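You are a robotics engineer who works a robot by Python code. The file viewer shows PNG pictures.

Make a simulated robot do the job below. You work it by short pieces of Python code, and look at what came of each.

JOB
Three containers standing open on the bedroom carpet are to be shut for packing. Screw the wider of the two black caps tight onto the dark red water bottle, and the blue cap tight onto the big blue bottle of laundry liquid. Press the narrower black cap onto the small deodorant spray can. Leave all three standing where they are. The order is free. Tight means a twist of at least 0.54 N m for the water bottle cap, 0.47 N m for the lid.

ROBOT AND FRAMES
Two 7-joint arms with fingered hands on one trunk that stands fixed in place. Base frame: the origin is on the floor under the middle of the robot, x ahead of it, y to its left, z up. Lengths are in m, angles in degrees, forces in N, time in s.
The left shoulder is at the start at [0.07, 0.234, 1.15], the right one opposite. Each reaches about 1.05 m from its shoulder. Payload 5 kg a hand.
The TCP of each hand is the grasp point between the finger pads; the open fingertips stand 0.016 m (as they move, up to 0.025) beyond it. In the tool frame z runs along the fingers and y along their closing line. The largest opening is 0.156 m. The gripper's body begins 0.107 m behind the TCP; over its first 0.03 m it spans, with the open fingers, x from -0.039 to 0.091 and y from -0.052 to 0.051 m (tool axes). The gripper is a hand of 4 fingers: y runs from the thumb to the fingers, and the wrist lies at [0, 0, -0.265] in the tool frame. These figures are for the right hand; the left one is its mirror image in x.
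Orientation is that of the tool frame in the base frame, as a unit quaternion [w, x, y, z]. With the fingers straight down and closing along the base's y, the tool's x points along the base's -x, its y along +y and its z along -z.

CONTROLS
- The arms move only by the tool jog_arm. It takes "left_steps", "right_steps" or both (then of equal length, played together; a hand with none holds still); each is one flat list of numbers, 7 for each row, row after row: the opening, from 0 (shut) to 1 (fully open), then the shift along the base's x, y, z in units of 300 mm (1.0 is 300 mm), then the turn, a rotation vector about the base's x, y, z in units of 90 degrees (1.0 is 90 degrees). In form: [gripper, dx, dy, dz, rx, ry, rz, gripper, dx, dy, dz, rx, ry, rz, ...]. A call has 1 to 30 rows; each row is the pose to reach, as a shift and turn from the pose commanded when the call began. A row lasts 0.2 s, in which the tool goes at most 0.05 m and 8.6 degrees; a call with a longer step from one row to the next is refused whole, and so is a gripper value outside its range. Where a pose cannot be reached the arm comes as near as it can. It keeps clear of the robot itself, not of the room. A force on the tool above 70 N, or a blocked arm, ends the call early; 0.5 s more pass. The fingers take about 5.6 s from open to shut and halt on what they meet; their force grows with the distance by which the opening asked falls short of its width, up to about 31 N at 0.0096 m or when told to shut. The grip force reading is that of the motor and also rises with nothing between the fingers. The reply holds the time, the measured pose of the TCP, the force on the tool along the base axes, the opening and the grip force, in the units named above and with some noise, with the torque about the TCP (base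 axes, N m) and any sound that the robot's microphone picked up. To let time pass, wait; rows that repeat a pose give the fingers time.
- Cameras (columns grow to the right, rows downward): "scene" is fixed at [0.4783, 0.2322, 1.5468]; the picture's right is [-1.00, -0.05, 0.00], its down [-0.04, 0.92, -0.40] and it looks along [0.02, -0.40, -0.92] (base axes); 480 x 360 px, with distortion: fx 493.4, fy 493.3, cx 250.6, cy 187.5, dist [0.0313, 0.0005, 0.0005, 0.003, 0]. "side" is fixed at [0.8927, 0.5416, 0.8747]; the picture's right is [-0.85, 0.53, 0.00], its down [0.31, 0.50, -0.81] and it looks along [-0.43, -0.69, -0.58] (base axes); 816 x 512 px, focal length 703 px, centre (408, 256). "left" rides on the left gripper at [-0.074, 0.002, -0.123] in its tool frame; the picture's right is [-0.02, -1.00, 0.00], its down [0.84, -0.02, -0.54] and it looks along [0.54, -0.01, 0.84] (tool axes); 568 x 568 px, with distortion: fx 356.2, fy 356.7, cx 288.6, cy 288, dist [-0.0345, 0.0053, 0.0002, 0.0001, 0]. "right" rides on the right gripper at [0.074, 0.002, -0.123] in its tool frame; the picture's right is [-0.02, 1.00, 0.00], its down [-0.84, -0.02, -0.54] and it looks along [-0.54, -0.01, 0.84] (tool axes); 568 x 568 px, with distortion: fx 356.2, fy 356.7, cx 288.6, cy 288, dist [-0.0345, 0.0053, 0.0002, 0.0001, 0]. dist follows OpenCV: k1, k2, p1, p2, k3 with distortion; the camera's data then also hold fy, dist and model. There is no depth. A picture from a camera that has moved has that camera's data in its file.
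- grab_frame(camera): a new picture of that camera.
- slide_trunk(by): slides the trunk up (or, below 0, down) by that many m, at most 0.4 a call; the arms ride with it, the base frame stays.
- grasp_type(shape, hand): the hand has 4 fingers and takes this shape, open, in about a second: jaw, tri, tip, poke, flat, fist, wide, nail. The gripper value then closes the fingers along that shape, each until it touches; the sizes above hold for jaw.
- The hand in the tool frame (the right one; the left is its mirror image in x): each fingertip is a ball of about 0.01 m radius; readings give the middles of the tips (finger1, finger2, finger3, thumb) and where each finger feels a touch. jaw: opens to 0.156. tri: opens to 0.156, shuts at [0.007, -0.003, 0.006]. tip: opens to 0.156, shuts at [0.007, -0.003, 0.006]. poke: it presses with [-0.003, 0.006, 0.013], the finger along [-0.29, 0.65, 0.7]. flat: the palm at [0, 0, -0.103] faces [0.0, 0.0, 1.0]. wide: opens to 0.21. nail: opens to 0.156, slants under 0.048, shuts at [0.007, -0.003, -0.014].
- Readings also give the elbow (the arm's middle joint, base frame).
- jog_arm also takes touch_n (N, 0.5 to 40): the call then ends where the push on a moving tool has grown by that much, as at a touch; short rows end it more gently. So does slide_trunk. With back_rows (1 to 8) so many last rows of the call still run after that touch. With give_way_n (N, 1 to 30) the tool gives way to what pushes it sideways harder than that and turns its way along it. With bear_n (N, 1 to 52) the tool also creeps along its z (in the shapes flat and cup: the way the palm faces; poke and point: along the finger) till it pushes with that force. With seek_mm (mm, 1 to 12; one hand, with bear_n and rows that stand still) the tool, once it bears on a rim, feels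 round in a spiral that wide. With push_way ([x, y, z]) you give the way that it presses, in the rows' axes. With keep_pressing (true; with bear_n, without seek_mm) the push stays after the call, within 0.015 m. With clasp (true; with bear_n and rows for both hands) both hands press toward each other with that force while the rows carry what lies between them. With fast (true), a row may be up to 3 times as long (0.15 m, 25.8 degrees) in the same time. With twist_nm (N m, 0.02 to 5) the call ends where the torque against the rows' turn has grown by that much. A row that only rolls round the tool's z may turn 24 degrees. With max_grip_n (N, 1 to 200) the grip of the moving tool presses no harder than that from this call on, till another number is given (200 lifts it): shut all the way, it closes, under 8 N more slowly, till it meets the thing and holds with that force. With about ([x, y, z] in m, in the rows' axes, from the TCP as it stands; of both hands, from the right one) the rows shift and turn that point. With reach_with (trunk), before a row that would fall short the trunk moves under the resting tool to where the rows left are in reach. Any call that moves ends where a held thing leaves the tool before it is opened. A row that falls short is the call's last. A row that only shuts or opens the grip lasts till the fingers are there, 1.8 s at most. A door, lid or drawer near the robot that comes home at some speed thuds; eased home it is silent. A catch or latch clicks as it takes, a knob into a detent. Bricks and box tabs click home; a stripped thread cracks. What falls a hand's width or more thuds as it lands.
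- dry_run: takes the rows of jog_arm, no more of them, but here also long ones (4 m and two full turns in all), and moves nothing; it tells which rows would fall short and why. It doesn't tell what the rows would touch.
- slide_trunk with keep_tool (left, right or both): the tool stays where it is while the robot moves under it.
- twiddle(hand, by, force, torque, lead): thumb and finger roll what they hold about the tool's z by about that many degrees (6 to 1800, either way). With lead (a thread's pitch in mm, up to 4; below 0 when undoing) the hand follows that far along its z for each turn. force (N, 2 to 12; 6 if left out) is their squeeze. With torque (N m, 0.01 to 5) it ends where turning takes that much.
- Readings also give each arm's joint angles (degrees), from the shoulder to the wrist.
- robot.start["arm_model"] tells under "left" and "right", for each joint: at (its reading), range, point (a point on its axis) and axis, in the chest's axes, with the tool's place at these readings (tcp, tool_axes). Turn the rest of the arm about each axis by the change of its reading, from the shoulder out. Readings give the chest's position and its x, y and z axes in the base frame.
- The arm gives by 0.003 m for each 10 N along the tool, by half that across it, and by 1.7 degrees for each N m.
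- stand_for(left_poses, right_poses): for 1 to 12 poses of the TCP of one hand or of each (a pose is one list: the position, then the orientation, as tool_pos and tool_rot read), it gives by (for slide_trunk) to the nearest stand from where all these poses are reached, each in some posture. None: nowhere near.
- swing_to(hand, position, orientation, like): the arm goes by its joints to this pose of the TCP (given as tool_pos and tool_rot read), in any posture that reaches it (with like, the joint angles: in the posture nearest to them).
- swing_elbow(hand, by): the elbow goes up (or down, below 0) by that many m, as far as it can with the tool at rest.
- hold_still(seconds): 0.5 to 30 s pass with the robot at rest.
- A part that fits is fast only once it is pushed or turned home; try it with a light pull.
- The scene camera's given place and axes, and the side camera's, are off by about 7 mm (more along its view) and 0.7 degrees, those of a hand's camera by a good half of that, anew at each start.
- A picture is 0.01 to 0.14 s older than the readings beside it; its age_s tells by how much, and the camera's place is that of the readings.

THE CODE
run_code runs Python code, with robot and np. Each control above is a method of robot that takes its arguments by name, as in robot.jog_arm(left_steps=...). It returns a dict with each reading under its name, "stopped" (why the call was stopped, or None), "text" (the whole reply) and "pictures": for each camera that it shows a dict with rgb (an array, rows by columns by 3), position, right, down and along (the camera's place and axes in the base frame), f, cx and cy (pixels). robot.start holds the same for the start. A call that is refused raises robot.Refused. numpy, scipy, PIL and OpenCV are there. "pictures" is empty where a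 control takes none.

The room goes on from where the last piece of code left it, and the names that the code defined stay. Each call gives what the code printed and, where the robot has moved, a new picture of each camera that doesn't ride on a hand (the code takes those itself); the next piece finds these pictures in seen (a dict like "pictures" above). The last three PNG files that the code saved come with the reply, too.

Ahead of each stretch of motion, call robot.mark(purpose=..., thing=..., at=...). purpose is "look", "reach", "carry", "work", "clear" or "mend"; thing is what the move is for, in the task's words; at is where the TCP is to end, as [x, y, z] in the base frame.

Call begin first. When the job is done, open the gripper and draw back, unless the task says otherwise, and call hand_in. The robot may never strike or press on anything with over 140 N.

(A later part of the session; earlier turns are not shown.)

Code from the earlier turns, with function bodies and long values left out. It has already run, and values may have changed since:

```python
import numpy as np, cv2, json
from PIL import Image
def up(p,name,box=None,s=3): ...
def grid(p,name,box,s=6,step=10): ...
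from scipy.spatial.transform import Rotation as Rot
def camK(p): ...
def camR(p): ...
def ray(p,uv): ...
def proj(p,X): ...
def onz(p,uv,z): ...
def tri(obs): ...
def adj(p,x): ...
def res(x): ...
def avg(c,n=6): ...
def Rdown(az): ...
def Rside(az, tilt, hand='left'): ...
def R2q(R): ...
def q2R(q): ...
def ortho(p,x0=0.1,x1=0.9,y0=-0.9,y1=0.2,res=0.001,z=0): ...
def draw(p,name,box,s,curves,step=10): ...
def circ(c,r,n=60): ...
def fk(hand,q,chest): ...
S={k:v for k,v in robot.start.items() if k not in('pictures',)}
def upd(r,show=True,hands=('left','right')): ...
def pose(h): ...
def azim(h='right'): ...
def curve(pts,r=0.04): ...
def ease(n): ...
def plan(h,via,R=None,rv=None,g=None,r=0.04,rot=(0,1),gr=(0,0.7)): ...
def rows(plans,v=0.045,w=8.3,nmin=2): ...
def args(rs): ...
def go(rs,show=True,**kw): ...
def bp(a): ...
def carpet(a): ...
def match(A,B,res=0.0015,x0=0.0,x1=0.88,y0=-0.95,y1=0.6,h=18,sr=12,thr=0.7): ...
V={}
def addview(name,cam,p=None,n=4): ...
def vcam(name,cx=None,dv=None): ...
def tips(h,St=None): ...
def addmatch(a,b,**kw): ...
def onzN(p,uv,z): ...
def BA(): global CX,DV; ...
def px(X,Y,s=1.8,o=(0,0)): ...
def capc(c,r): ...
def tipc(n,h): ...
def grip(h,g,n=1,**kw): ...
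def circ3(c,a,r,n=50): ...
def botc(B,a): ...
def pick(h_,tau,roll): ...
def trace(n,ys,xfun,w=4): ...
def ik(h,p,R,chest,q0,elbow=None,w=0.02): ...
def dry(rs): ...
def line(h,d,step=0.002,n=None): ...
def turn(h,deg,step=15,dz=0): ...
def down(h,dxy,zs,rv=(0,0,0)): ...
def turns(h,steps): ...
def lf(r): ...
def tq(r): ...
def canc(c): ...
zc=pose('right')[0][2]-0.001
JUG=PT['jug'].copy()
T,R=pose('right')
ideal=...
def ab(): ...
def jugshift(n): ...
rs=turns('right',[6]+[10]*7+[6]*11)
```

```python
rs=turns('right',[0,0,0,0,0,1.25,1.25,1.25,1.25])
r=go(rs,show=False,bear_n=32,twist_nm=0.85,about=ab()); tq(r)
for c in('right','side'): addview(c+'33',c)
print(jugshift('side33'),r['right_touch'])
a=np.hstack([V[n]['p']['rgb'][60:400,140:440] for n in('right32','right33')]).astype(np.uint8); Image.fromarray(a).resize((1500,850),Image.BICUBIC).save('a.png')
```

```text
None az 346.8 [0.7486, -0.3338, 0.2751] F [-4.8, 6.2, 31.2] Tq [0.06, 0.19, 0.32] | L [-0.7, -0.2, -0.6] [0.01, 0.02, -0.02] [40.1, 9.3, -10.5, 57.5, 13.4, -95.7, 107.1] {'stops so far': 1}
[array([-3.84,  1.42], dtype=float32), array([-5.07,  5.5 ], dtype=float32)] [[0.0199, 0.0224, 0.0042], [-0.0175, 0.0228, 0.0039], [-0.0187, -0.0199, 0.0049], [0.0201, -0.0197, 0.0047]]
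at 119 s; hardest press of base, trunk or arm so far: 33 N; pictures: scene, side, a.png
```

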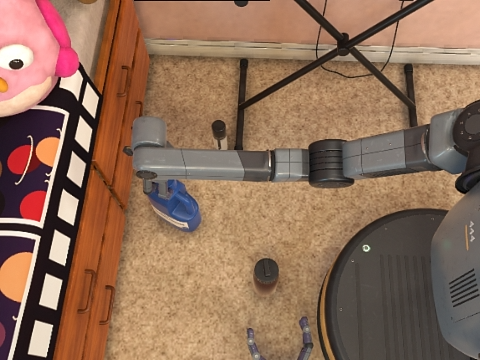

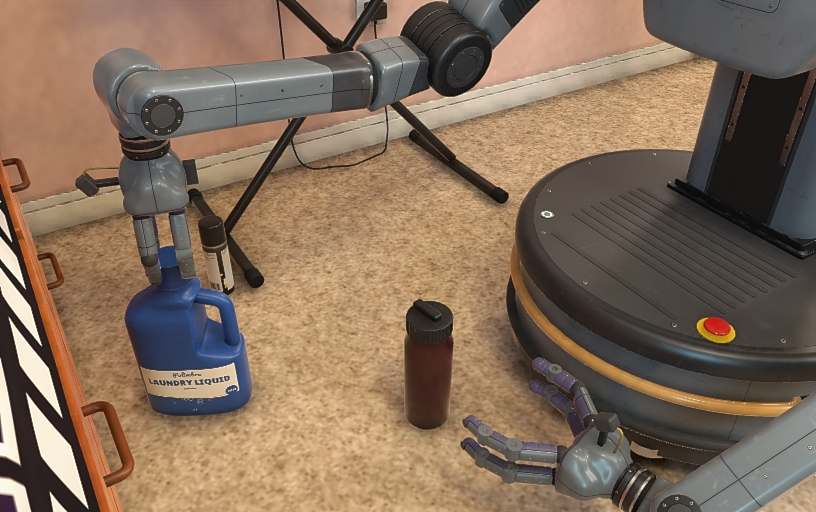

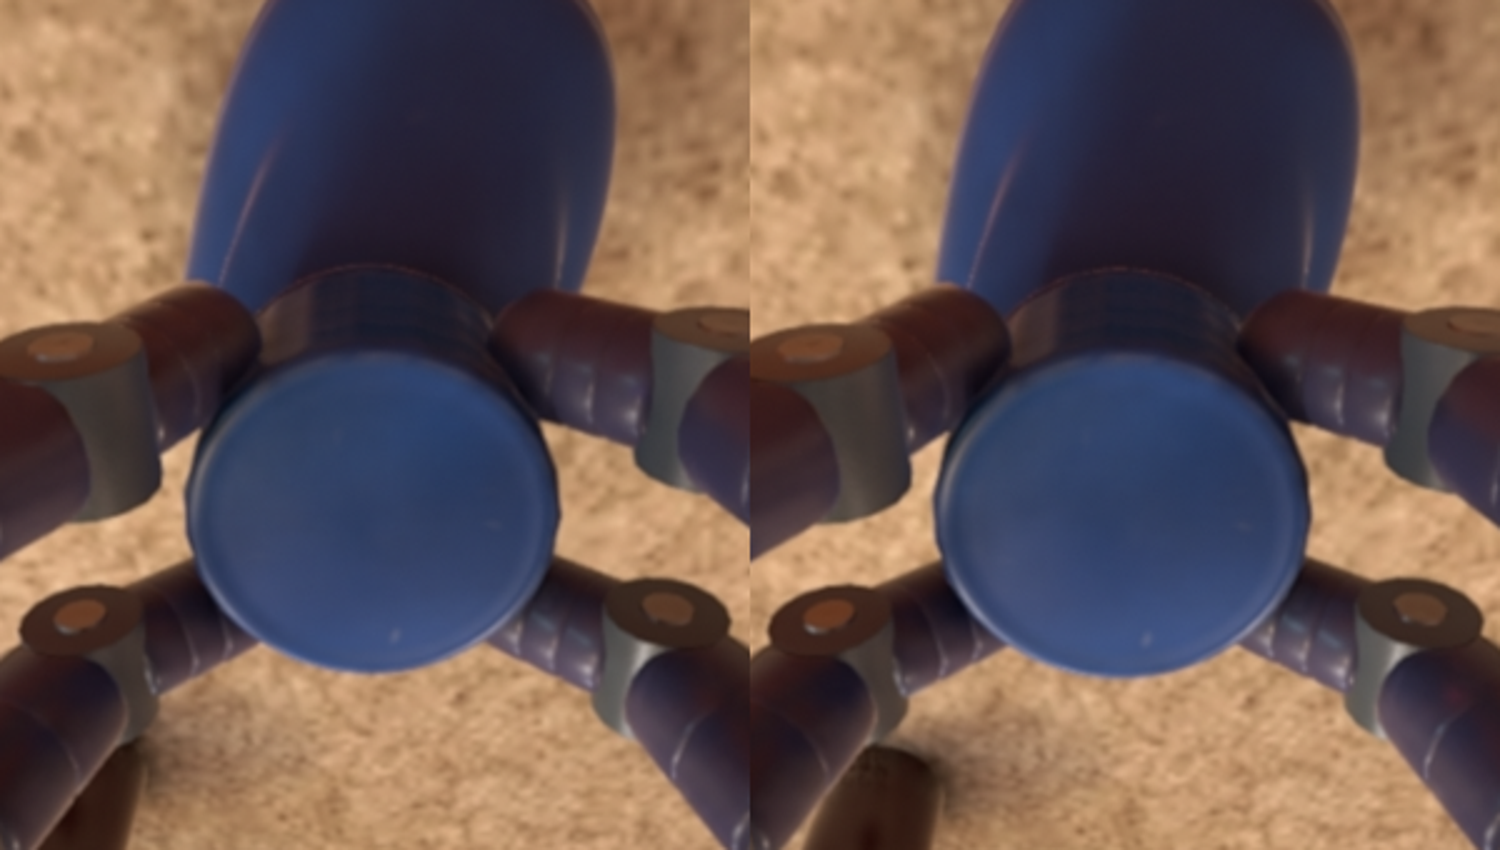

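```python
def cop(r):
    F=np.array(r.get('right_mean force',r['right_ft_force']));M=np.array(r['right_wrist_torque']);h=r['right_tool_pos'][2]
    return np.array([(-h*F[0]-M[1])/F[2],(M[0]-h*F[1])/F[2]])
d=np.array([-0.0025,0.0012,0])
rs={'right':np.array([np.r_[0,d*k/0.3,0,0,0] for k in(0.5,1,1,1)])}
r=go(rs,show=False,bear_n=32); tq(r); print(r.get('right_mean force'),cop(r))
addview('side34','side'); addview('right34','right'); print(jugshift('side34'))
```

```text
None az 346.7 [0.7483, -0.3337, 0.2751] F [1.1, 3.5, 31.2] Tq [0.08, 0.21, 0.3] | L [-0.8, 0.2, 0.1] [0.04, -0.02, 0.03] [39.8, 9.2, -10.4, 58.0, 13.3, -95.6, 107.2] {'stops so far': 1}
[1.31, 3.56, 30.44] [-0.0187 -0.0295]
[array([-3.86,  1.36], dtype=float32), array([-5.11,  5.62], dtype=float32)]
at 120 s; hardest press of base, trunk or arm so far: 33 N; pictures: scene, side
```

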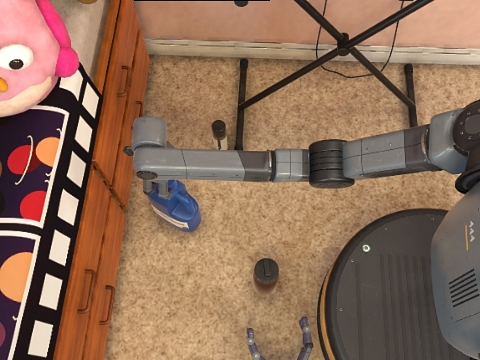

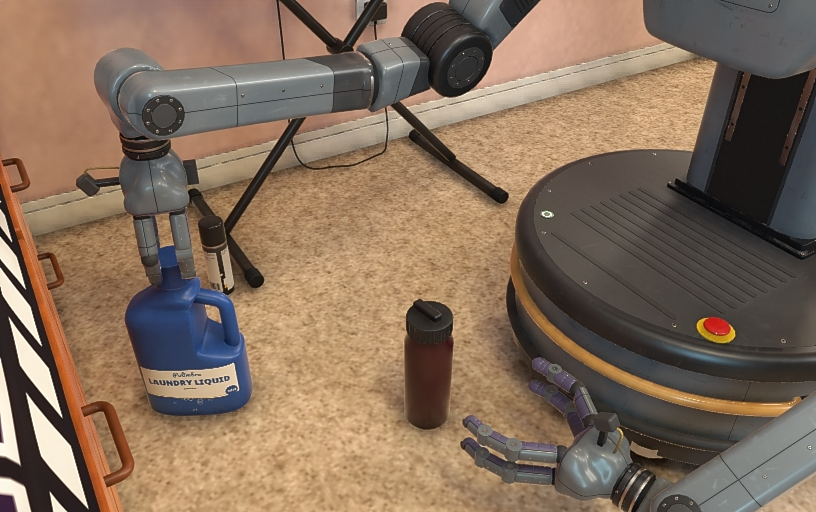

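```python
d=np.array([-0.0005,0.002,0])
rs={'right':np.array([np.r_[0,d*k/0.3,0,0,-a/90] for k,a in[(0.5,0),(1,0),(1,0),(1,1),(1,2),(1,3),(1,3),(1,3)]])}
r=go(rs,show=False,bear_n=38,twist_nm=0.55); tq(r); print(r.get('right_mean force'),cop(r))
addview('side35','side'); addview('right35','right'); print(jugshift('side35'),r['right_touch'])
```

```text
None az 343.9 [0.7493, -0.3342, 0.2757] F [-0.9, 0.5, 38.5] Tq [0.07, 0.19, 0.52] | L [0.4, 0.2, -0.8] [-0.02, 0.0, 0.0] [39.8, 8.8, -10.0, 57.8, 12.4, -95.4, 109.7] {'stops so far': 1}
[-0.88, 0.43, 38.21] [ 0.0014 -0.0013]
[array([-4.17,  1.12], dtype=float32), array([-5.41,  5.95], dtype=float32)] [[0.0197, 0.0229, 0.0052], [-0.0176, 0.0216, 0.0044], [-0.019, -0.0203, 0.0052], [0.0201, -0.02, 0.0051]]
at 122 s; hardest press of base, trunk or arm so far: 33 N; pictures: scene, side
```

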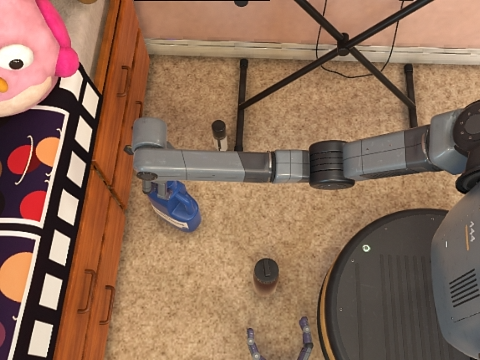

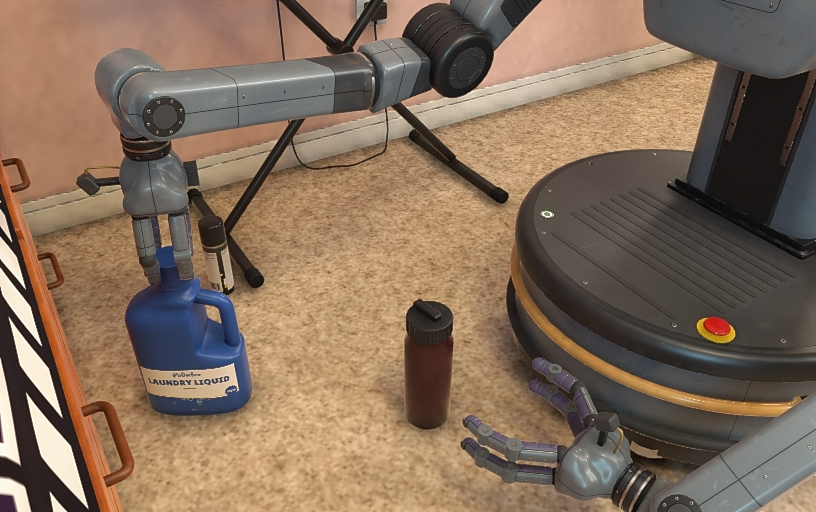

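```python
d=np.array([-0.0006,0.0004,0])
rs={'right':np.array([np.r_[0,d*k/0.3,0,0,-a/90] for k,a in[(1,1),(1,2),(1,3),(1,3),(1,3)]])}
r=go(rs,show=False,bear_n=38,twist_nm=0.35); tq(r); print(r.get('right_mean force'),cop(r))
addview('side36','side'); addview('right36','right'); print(jugshift('side36'),r['right_touch'])
a=np.hstack([V[n]['p']['rgb'][40:350,180:410] for n in('right34','right35','right36')]).astype(np.uint8); Image.fromarray(a).resize((1725,775),Image.BICUBIC).save('a.png')
```

```text
None az 341.1 [0.7492, -0.3342, 0.2756] F [0.8, -1.4, 37.4] Tq [0.03, 0.14, 0.63] | L [0.5, 0.3, 0.1] [0.0, -0.03, 0.0] [39.8, 8.5, -9.5, 57.7, 11.8, -95.5, 112.2] {'stops so far': 1}
[1.59, -0.38, 37.4] [-0.0155  0.0036]
[array([-1.03,  1.23], dtype=float32), array([-5.6 ,  6.06], dtype=float32)] [[0.0192, 0.0222, 0.0041], [-0.0175, 0.0213, 0.0037], [-0.0191, -0.0198, 0.0055], [0.02, -0.0201, 0.005]]
at 124 s; hardest press of base, trunk or arm so far: 33 N; pictures: scene, side, a.png
```

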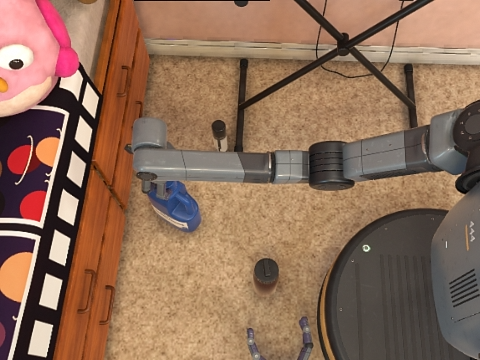

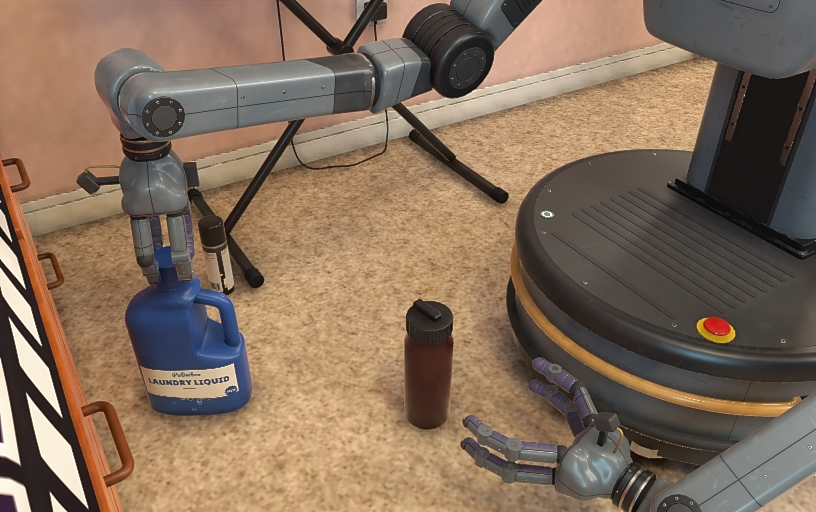

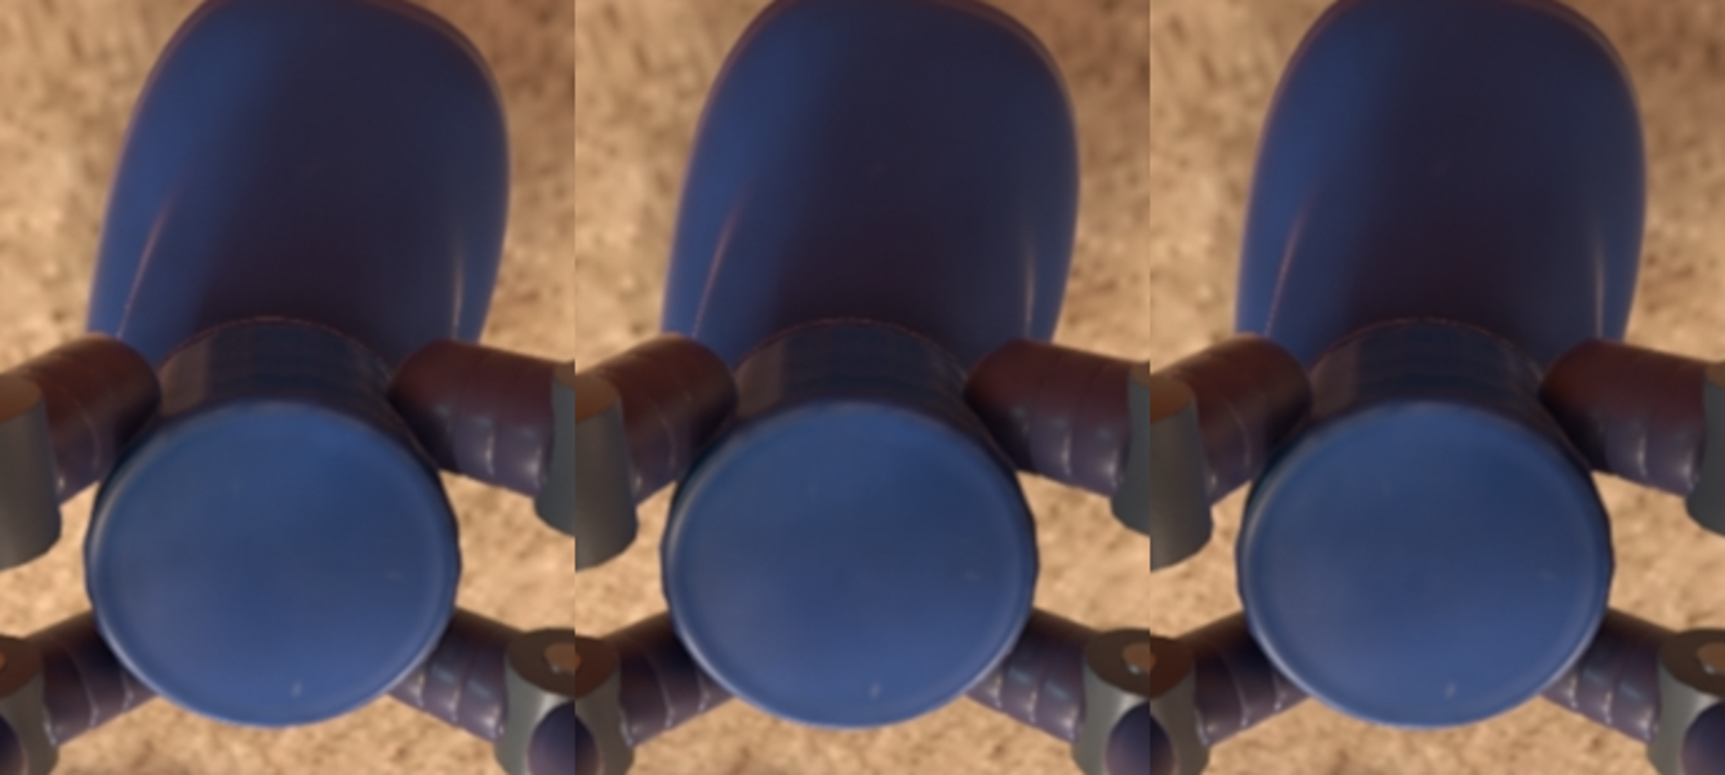

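```python
rs={'right':np.array([np.r_[0,0,0,0,0,0,-a/90] for a in(1,2.2,2.2)])}
r=go(rs,show=False,bear_n=38,twist_nm=0.25); tq(r); print(r.get('right_mean force'),cop(r))
addview('side37','side'); print(jugshift('side37'),r['right_touch'])
print(robot.dry_run(right_steps=[0,0,0,0,0,0,0])['text']); print(tips('right'))
```

```text
None az 338.9 [0.7492, -0.3344, 0.2756] F [1.2, -0.5, 37.5] Tq [-0.06, 0.17, 0.69] | L [0.4, -0.6, 0.9] [0.0, 0.0, 0.03] [39.8, 8.2, -8.9, 57.6, 11.6, -95.5, 114.0] {'stops so far': 1}
None [-0.0134  0.0021]
[array([-1.1 ,  1.09], dtype=float32), array([-5.71,  6.15], dtype=float32)] [[0.0194, 0.0238, 0.0045], [-0.0182, 0.0225, 0.0045], [-0.0186, -0.0206, 0.0054], [0.0205, -0.0204, 0.0052]]
every row is in reach
right fingertips at the last pose, as now bent (base frame): [[0.752, -0.366, 0.246], [0.712, -0.347, 0.247], [0.731, -0.3, 0.246], [0.774, -0.319, 0.246]]
[[ 0.7599 -0.369   0.2706]
 [ 0.719  -0.3503  0.2715]
 [ 0.7374 -0.3034  0.2707]
 [ 0.7801 -0.321   0.2713]]
at 124 s; hardest press of base, trunk or arm so far: 33 N; pictures: scene, side
```

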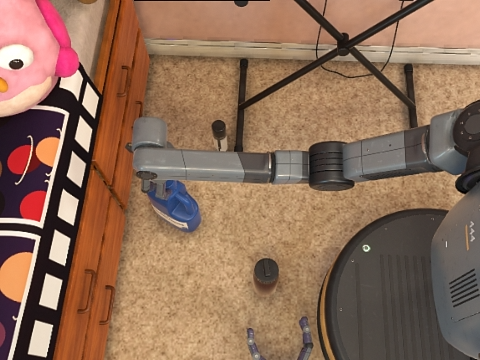

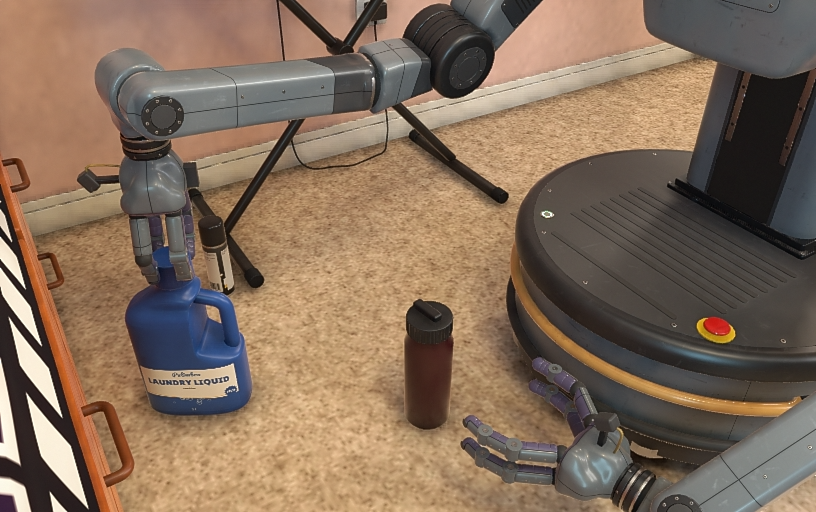

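```python
robot.mark(purpose='clear',thing='blue cap',at=[0.748,-0.334,0.36])
d=np.array([0.0058,-0.0027,0.023])
rs={'right':np.array([np.r_[0,d*k/0.3,0,0,min(1,2*k)*1.3/90] for k in(0.25,0.5,0.75,1)])}
r=go(rs,show=False); tq(r)
if np.linalg.norm(r['right_ft_force'])<9:
    r=grip('right',0.5,n=1,show=False); print(S['right_width'])
    if S['right_width']>0.07:
        r=go(rows({'right':plan('right',[pose('right')[0]+[0,0,0.075]])},v=0.025))
for c in('right','side','scene'): addview(c+'38',c)
grid(V['side38']['p'],'a.png',(110,200,270,430),5); up(V['right38']['p'],'b.png',s=1.6)
```

```text
None az 339.5 [0.7487, -0.3351, 0.277] F [0.0, 2.4, 5.2] Tq [0.06, 0.05, 0.16] | L [0.5, 0.7, 0.9] [0.01, -0.01, 0.01] [40.2, 8.3, -8.8, 57.6, 11.7, -96.3, 113.5] {'stops so far': 1}
0.0775
stopped: None clock 128.7 chest [0.001, -0.0007, 0.7672] {'hardest press of base, trunk or arm so far': '33 N', 'stops so far': 1}
   right {'tool_pos': [0.7475, -0.3356, 0.3477], 'tool_rot': [0.002, 0.983, -0.182, 0.005], 'ft_force': [0.3, 0.5, 0.1], 'wrist_torque': [0.01, -0.02, 0.02], 'width': 0.0775, 'grasp_force': 0.0, 'shape': 'jaw', 'fingertips': [[0.0221, 0.0471, 0.0061], [-0.0225, 0.0484, 0.0052], [-0.022, -0.0484, 0.0057], [0.0221, -0.0479, 0.0059]], 'joint angles': [41.6, 8.1, -6.8, 65.0, 10.6, -105.3, 113.9], 'elbow': [0.325, -0.2812, 0.527], "joints allow a turn about the tool's z of": [70.0, -310.0]}
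at 129 s; hardest press of base, trunk or arm so far: 33 N; pictures: scene, side, a.png, b.png
```

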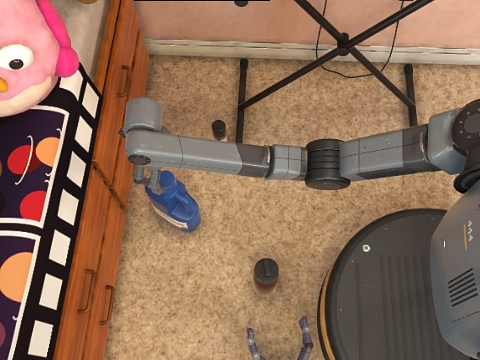

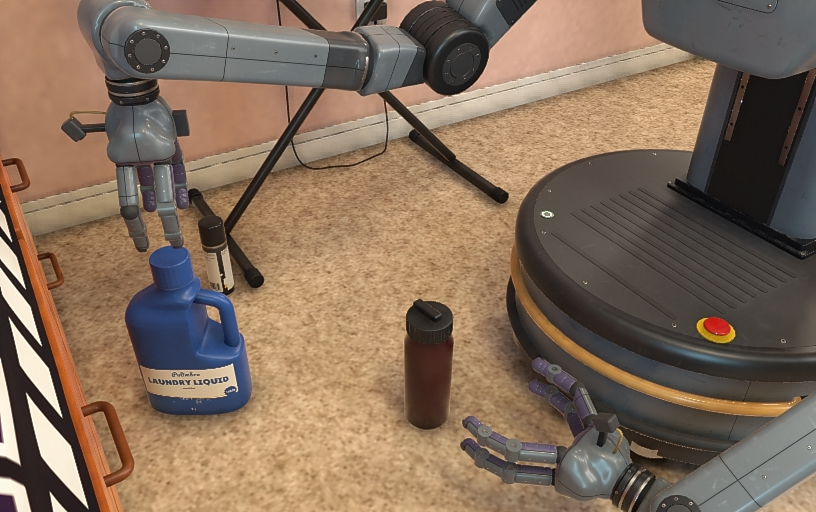

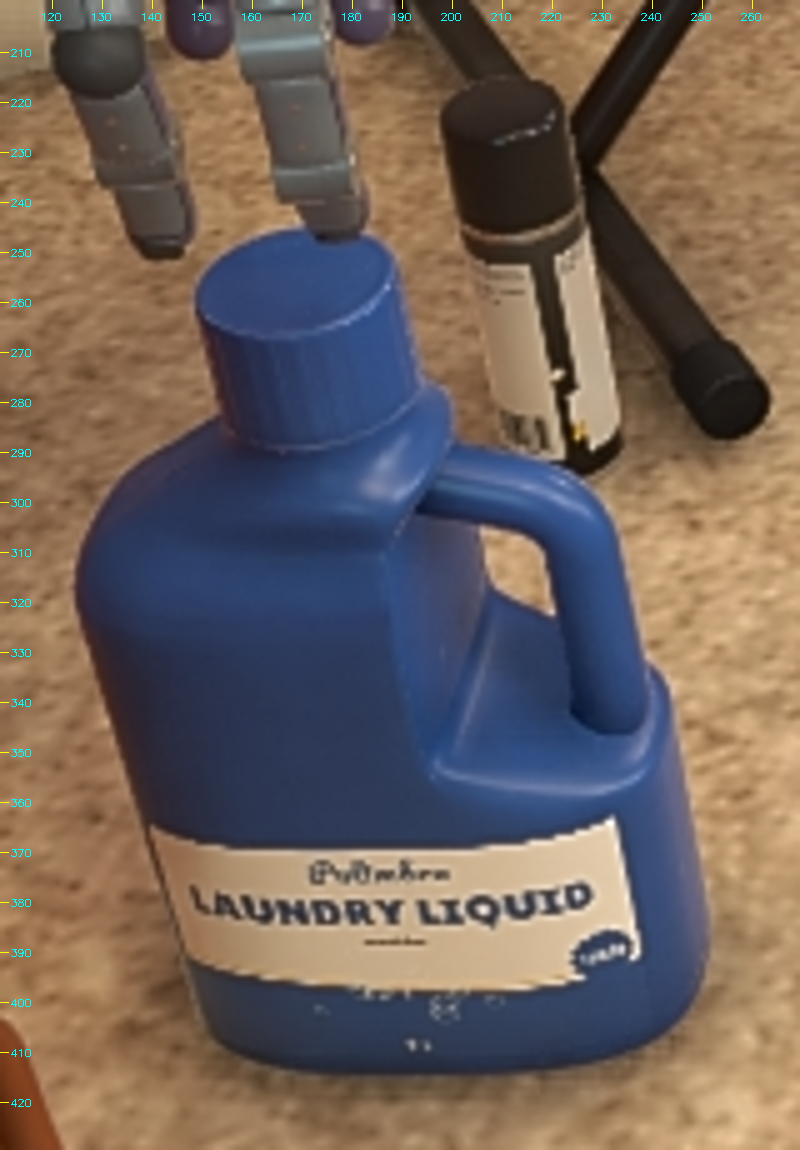

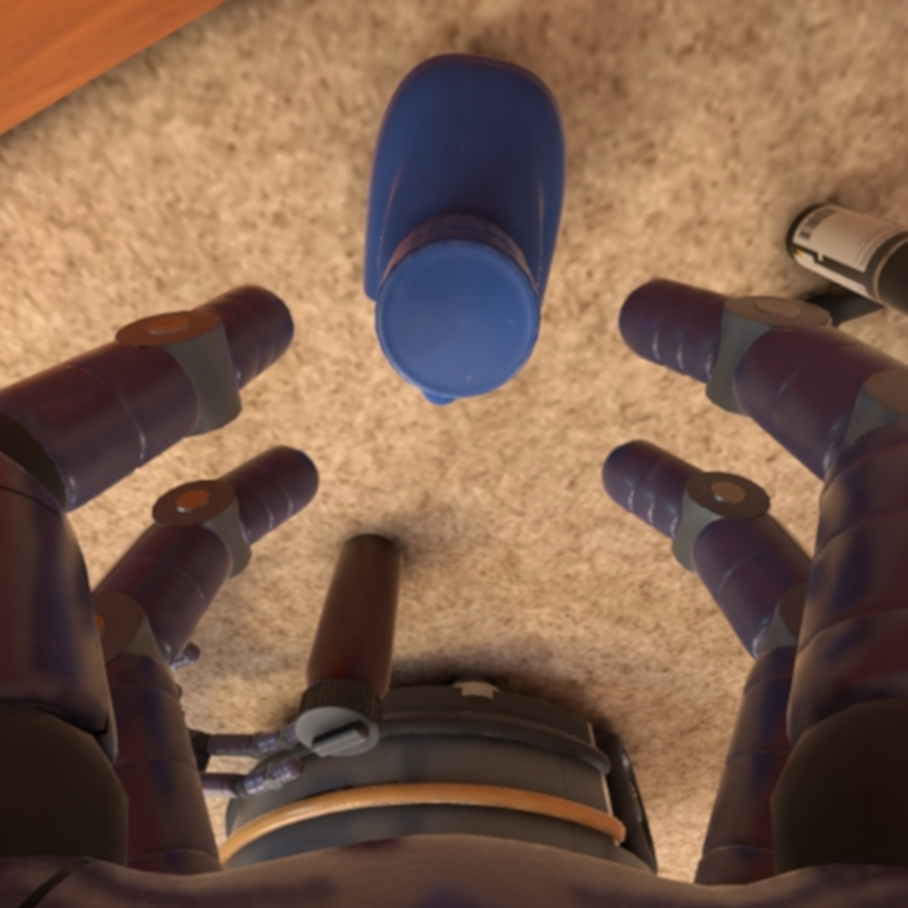

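```python
def Rlean(az,lean):  # camera side toward az, fingers leaning away from it
    a=np.radians(az); return Rot.from_rotvec(np.array([-np.sin(a),np.cos(a),0])*np.radians(lean)).as_matrix()@Rdown(az)
Rl=Rlean(70,30); print(Rl[:,2])
robot.mark(purpose='mend',thing='thing on the stand',at=[0.58,-0.35,0.94])
rs=rows({'right':plan('right',[[0.66,-0.34,0.345],[0.58,-0.35,0.305]],R=Rl,g=0.9,rot=(0.1,1),gr=(0.3,1))},v=0.035)
if dry(rs):
    r=go(rs)
    if not r['stopped'] and S['right_elbow'][1]>-0.47:
        r=upd(robot.slide_trunk(by=0.39),show=False)
        if not r['stopped']: r=upd(robot.slide_trunk(by=0.25))
for c in('right','left'): addview(c+'39',c)
Image.fromarray(V['right39']['p']['rgb'].astype(np.uint8)[::-1,::-1]).resize((1136,1136),Image.BICUBIC).save('a.png'); up(V['left39']['p'],'b.png',s=2)
```

```text
[-0.171  -0.4698 -0.866 ]
15 rows: every row is in reach
stopped: None clock 132.1 chest [0.0009, -0.0007, 0.7665] {'hardest press of base, trunk or arm so far': '33 N', 'stops so far': 1}
   right {'tool_pos': [0.5808, -0.3481, 0.3067], 'tool_rot': [0.149, 0.792, 0.553, -0.212], 'ft_force': [0.8, 0.0, 0.0], 'wrist_torque': [0.0, 0.03, 0.0], 'width': 0.139, 'grasp_force': 0.1, 'shape': 'jaw', 'fingertips': [[0.0224, 0.0802, 0.0059], [-0.0217, 0.0799, 0.006], [-0.0225, -0.0803, 0.0065], [0.022, -0.08, 0.0064]], 'joint angles': [37.0, 41.2, -55.4, 95.6, 38.1, -114.8, 60.0], 'elbow': [0.2531, -0.4466, 0.5537], "joints allow a turn about the tool's z of": [110.0, -240.0]}
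stopped: None clock 140.9 chest [-0.0002, -0.0003, 1.406] {'hardest press of base, trunk or arm so far': '33 N', 'stops so far': 1}
   left {'tool_pos': [0.4165, 0.0414, 0.7727], 'tool_rot': [0.561, 0.435, 0.554, -0.435], 'ft_force': [-0.1, 0.5, -0.5], 'wrist_torque': [0.04, -0.01, 0.01], 'width': 0.1319, 'grasp_force': 0.0, 'shape': 'jaw', 'fingertips': [[-0.0221, 0.0752, 0.0059], [0.0218, 0.0749, 0.0058], [0.022, -0.0748, 0.0068], [-0.0227, -0.0755, 0.0068]], 'joint angles': [-6.6, 26.2, -24.1, 71.2, 132.3, -67.0, -37.7], 'elbow': [0.0624, 0.3758, 1.086]}
   right {'tool_pos': [0.5806, -0.3482, 0.9462], 'tool_rot': [0.149, 0.791, 0.554, -0.212], 'ft_force': [0.0, -0.3, 0.2], 'wrist_torque': [0.03, 0.02, 0.0], 'width': 0.1392, 'grasp_force': 0.1, 'shape': 'jaw', 'fingertips': [[0.0224, 0.0802, 0.0059], [-0.0217, 0.0799, 0.006], [-0.0225, -0.0803, 0.0065], [0.022, -0.08, 0.0064]], 'joint angles': [37.2, 41.4, -55.8, 95.6, 38.4, -114.6, 60.2], 'elbow': [0.2537, -0.4475, 1.1928]}
at 141 s; hardest press of base, trunk or arm so far: 33 N; pictures: scene, side, a.png, b.png
```

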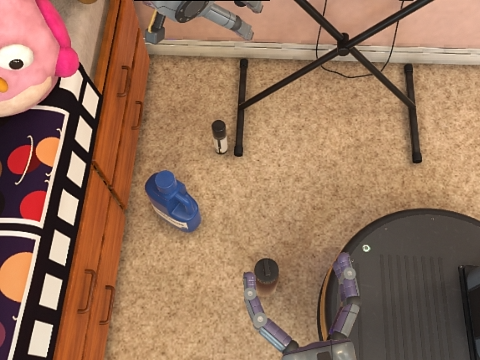

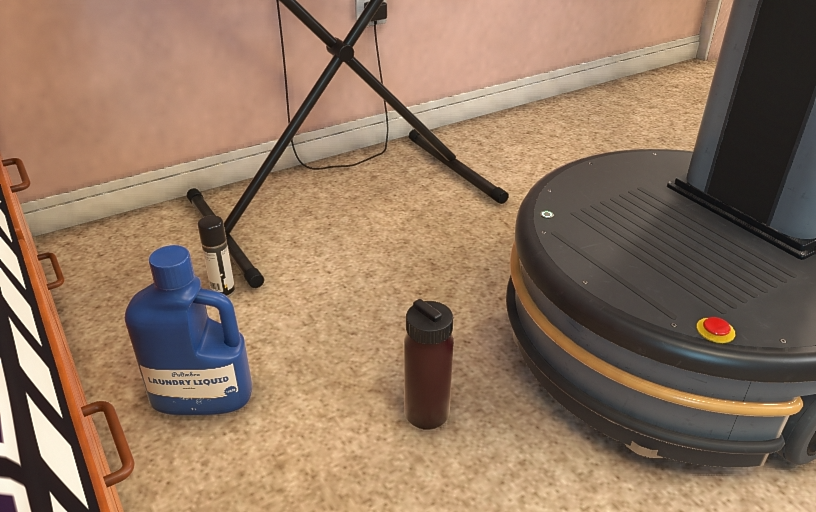

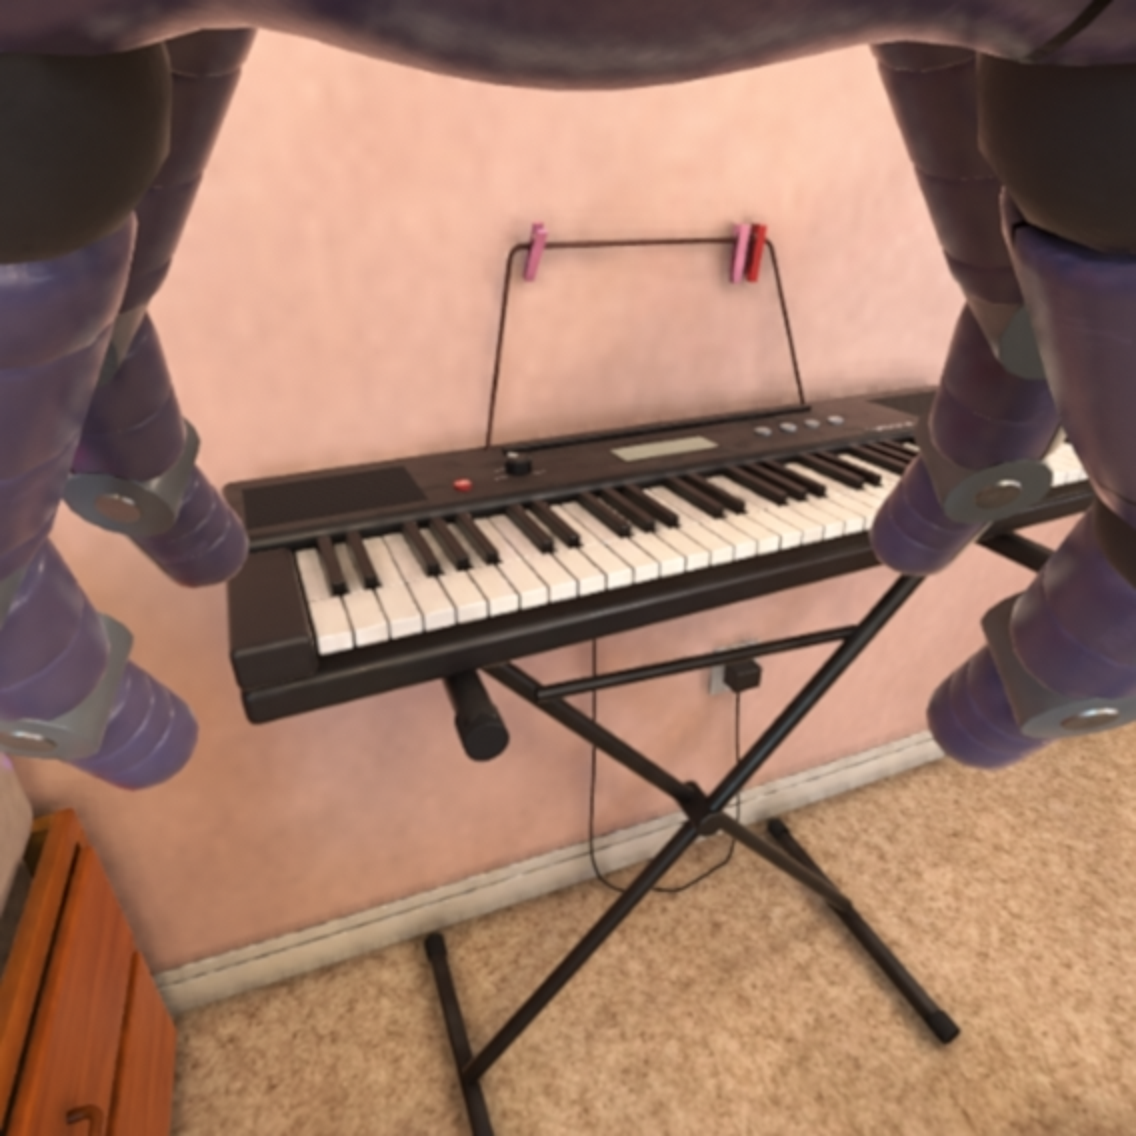

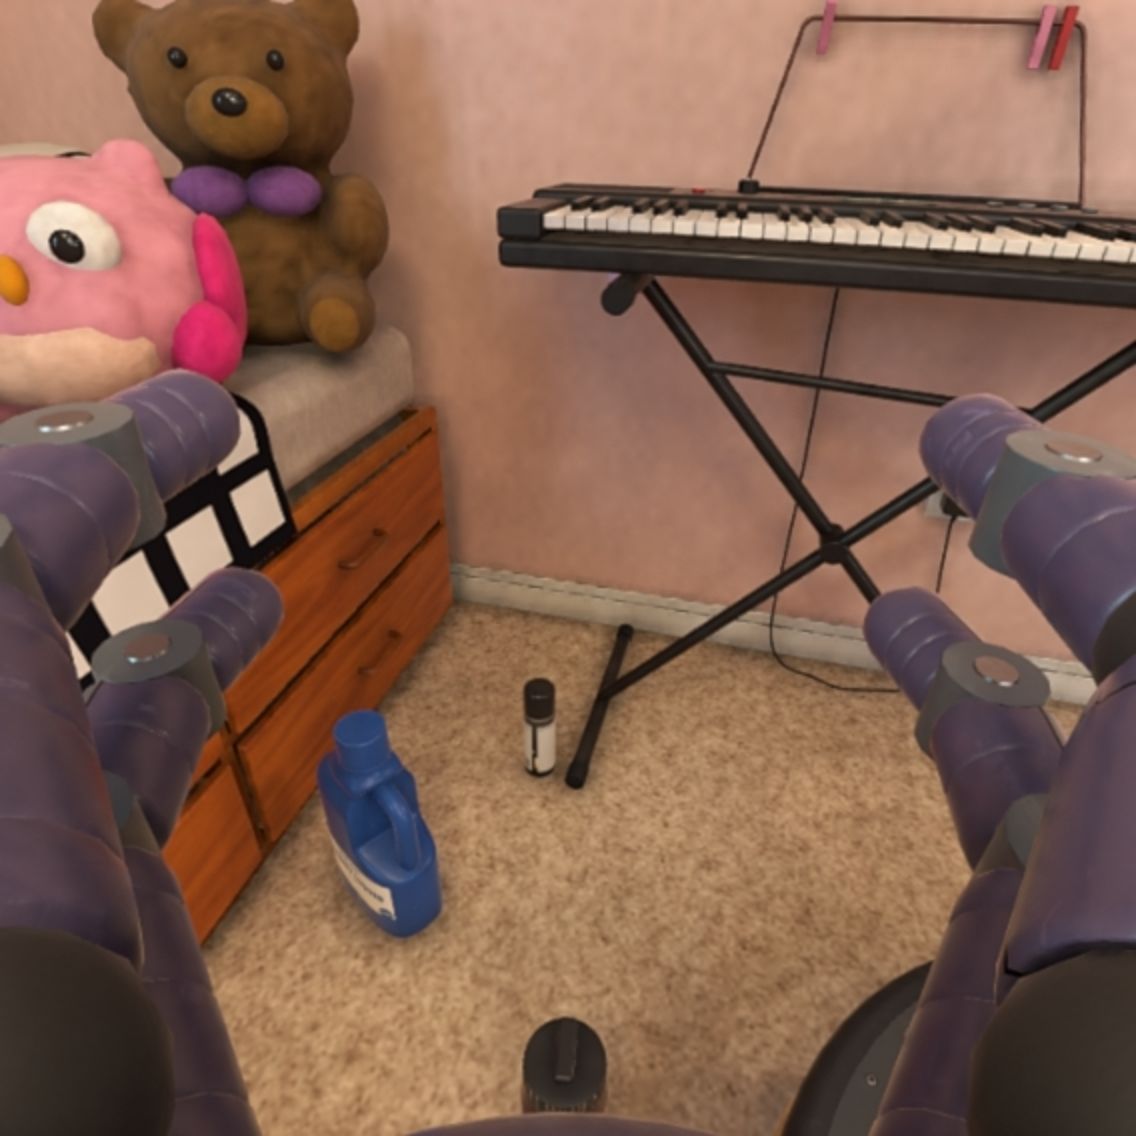

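```python
def rp_(X,Y): return (567-(X/2-0.5),567-(Y/2-0.5))
CR,CLf=vcam('right39'),vcam('left39')
K={'front bottom corner +x':((251,720),(501,264)),'cheek top corner':((233,655),(499,208)),'first key front top':((317,638),(545,219)),'red':((462,484),(698,189)),'knob':((517,462),(748,184)),'rest TL':((514,248),(808,20)),'rest TR':((770,243),(1081,25)),'rest BR':((803,405),(1081,206)),'arm end':((486,741),(615,301)),'peg':((757,252),(1064,38))}
KP={}
for k,(a,b) in K.items():
    X,e=tri([(CR,rp_(*a)),(CLf,px(*b,2))]); KP[k]=X; print(k,X,e)
zk=KP['first key front top'][2]
o=ortho(CR,-0.4,0.85,-1.1,-0.5,0.001,zk).astype(np.uint8)[:,::-1].copy()
for x in np.arange(-0.4,0.85,0.1): X=int(1249-(x+0.4)*1000); cv2.line(o,(X,0),(X,599),(0,255,0),1); cv2.putText(o,'%.1f'%x,(X+2,12),0,0.4,(0,0,255),1)
for y in np.arange(-1.1,-0.5,0.1): Y=int((y+1.1)*1000); cv2.line(o,(0,Y),(1249,Y),(0,255,0),1); cv2.putText(o,'%.1f'%y,(2,Y+12),0,0.4,(0,0,255),1)
Image.fromarray(o).save('a.png')
Image.fromarray(V['right39']['p']['rgb'].astype(np.uint8)[::-1,::-1][170:390,100:400]).resize((1500,1100),Image.BICUBIC).save('b.png')
grid(V['left39']['p'],'c.png',(240,70,568,180),5,20)
```

```text
front bottom corner +x [ 0.6838 -0.65    0.7178] [array([ 0.2, -0.2]), array([ 0.1, -0.1])]
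cheek top corner [ 0.6822 -0.6415  0.7749] [array([-0.5,  0.4]), array([-0.3,  0.2])]
first key front top [ 0.634  -0.6565  0.7655] [array([ 0.3, -0.3]), array([ 0.2, -0.1])]
red [ 0.4909 -0.8294  0.7912] [array([ 0. , -0.1]), array([ 0., -0.])]
knob [ 0.4324 -0.8482  0.7983] [array([ 0., -0.]), array([ 0., -0.])]
rest TL [ 0.3896 -0.9707  0.9772] [array([ 0.2, -0.4]), array([ 0.2, -0.4])]
rest TR [ 0.079  -0.9757  0.9756] [array([-0.,  0.]), array([-0.,  0.])]
rest BR [ 0.0255 -0.9447  0.7894] [array([-0.1,  0.1]), array([-0.1,  0.1])]
arm end [ 0.5404 -0.5969  0.6976] [array([ 0.3, -0.3]), array([ 0.2, -0.1])]
peg [ 0.0907 -0.9834  0.9647] [array([ 0.2, -0.5]), array([ 0.4, -0.5])]
at 141 s; hardest press of base, trunk or arm so far: 33 N; pictures: a.png, b.png, c.png
```

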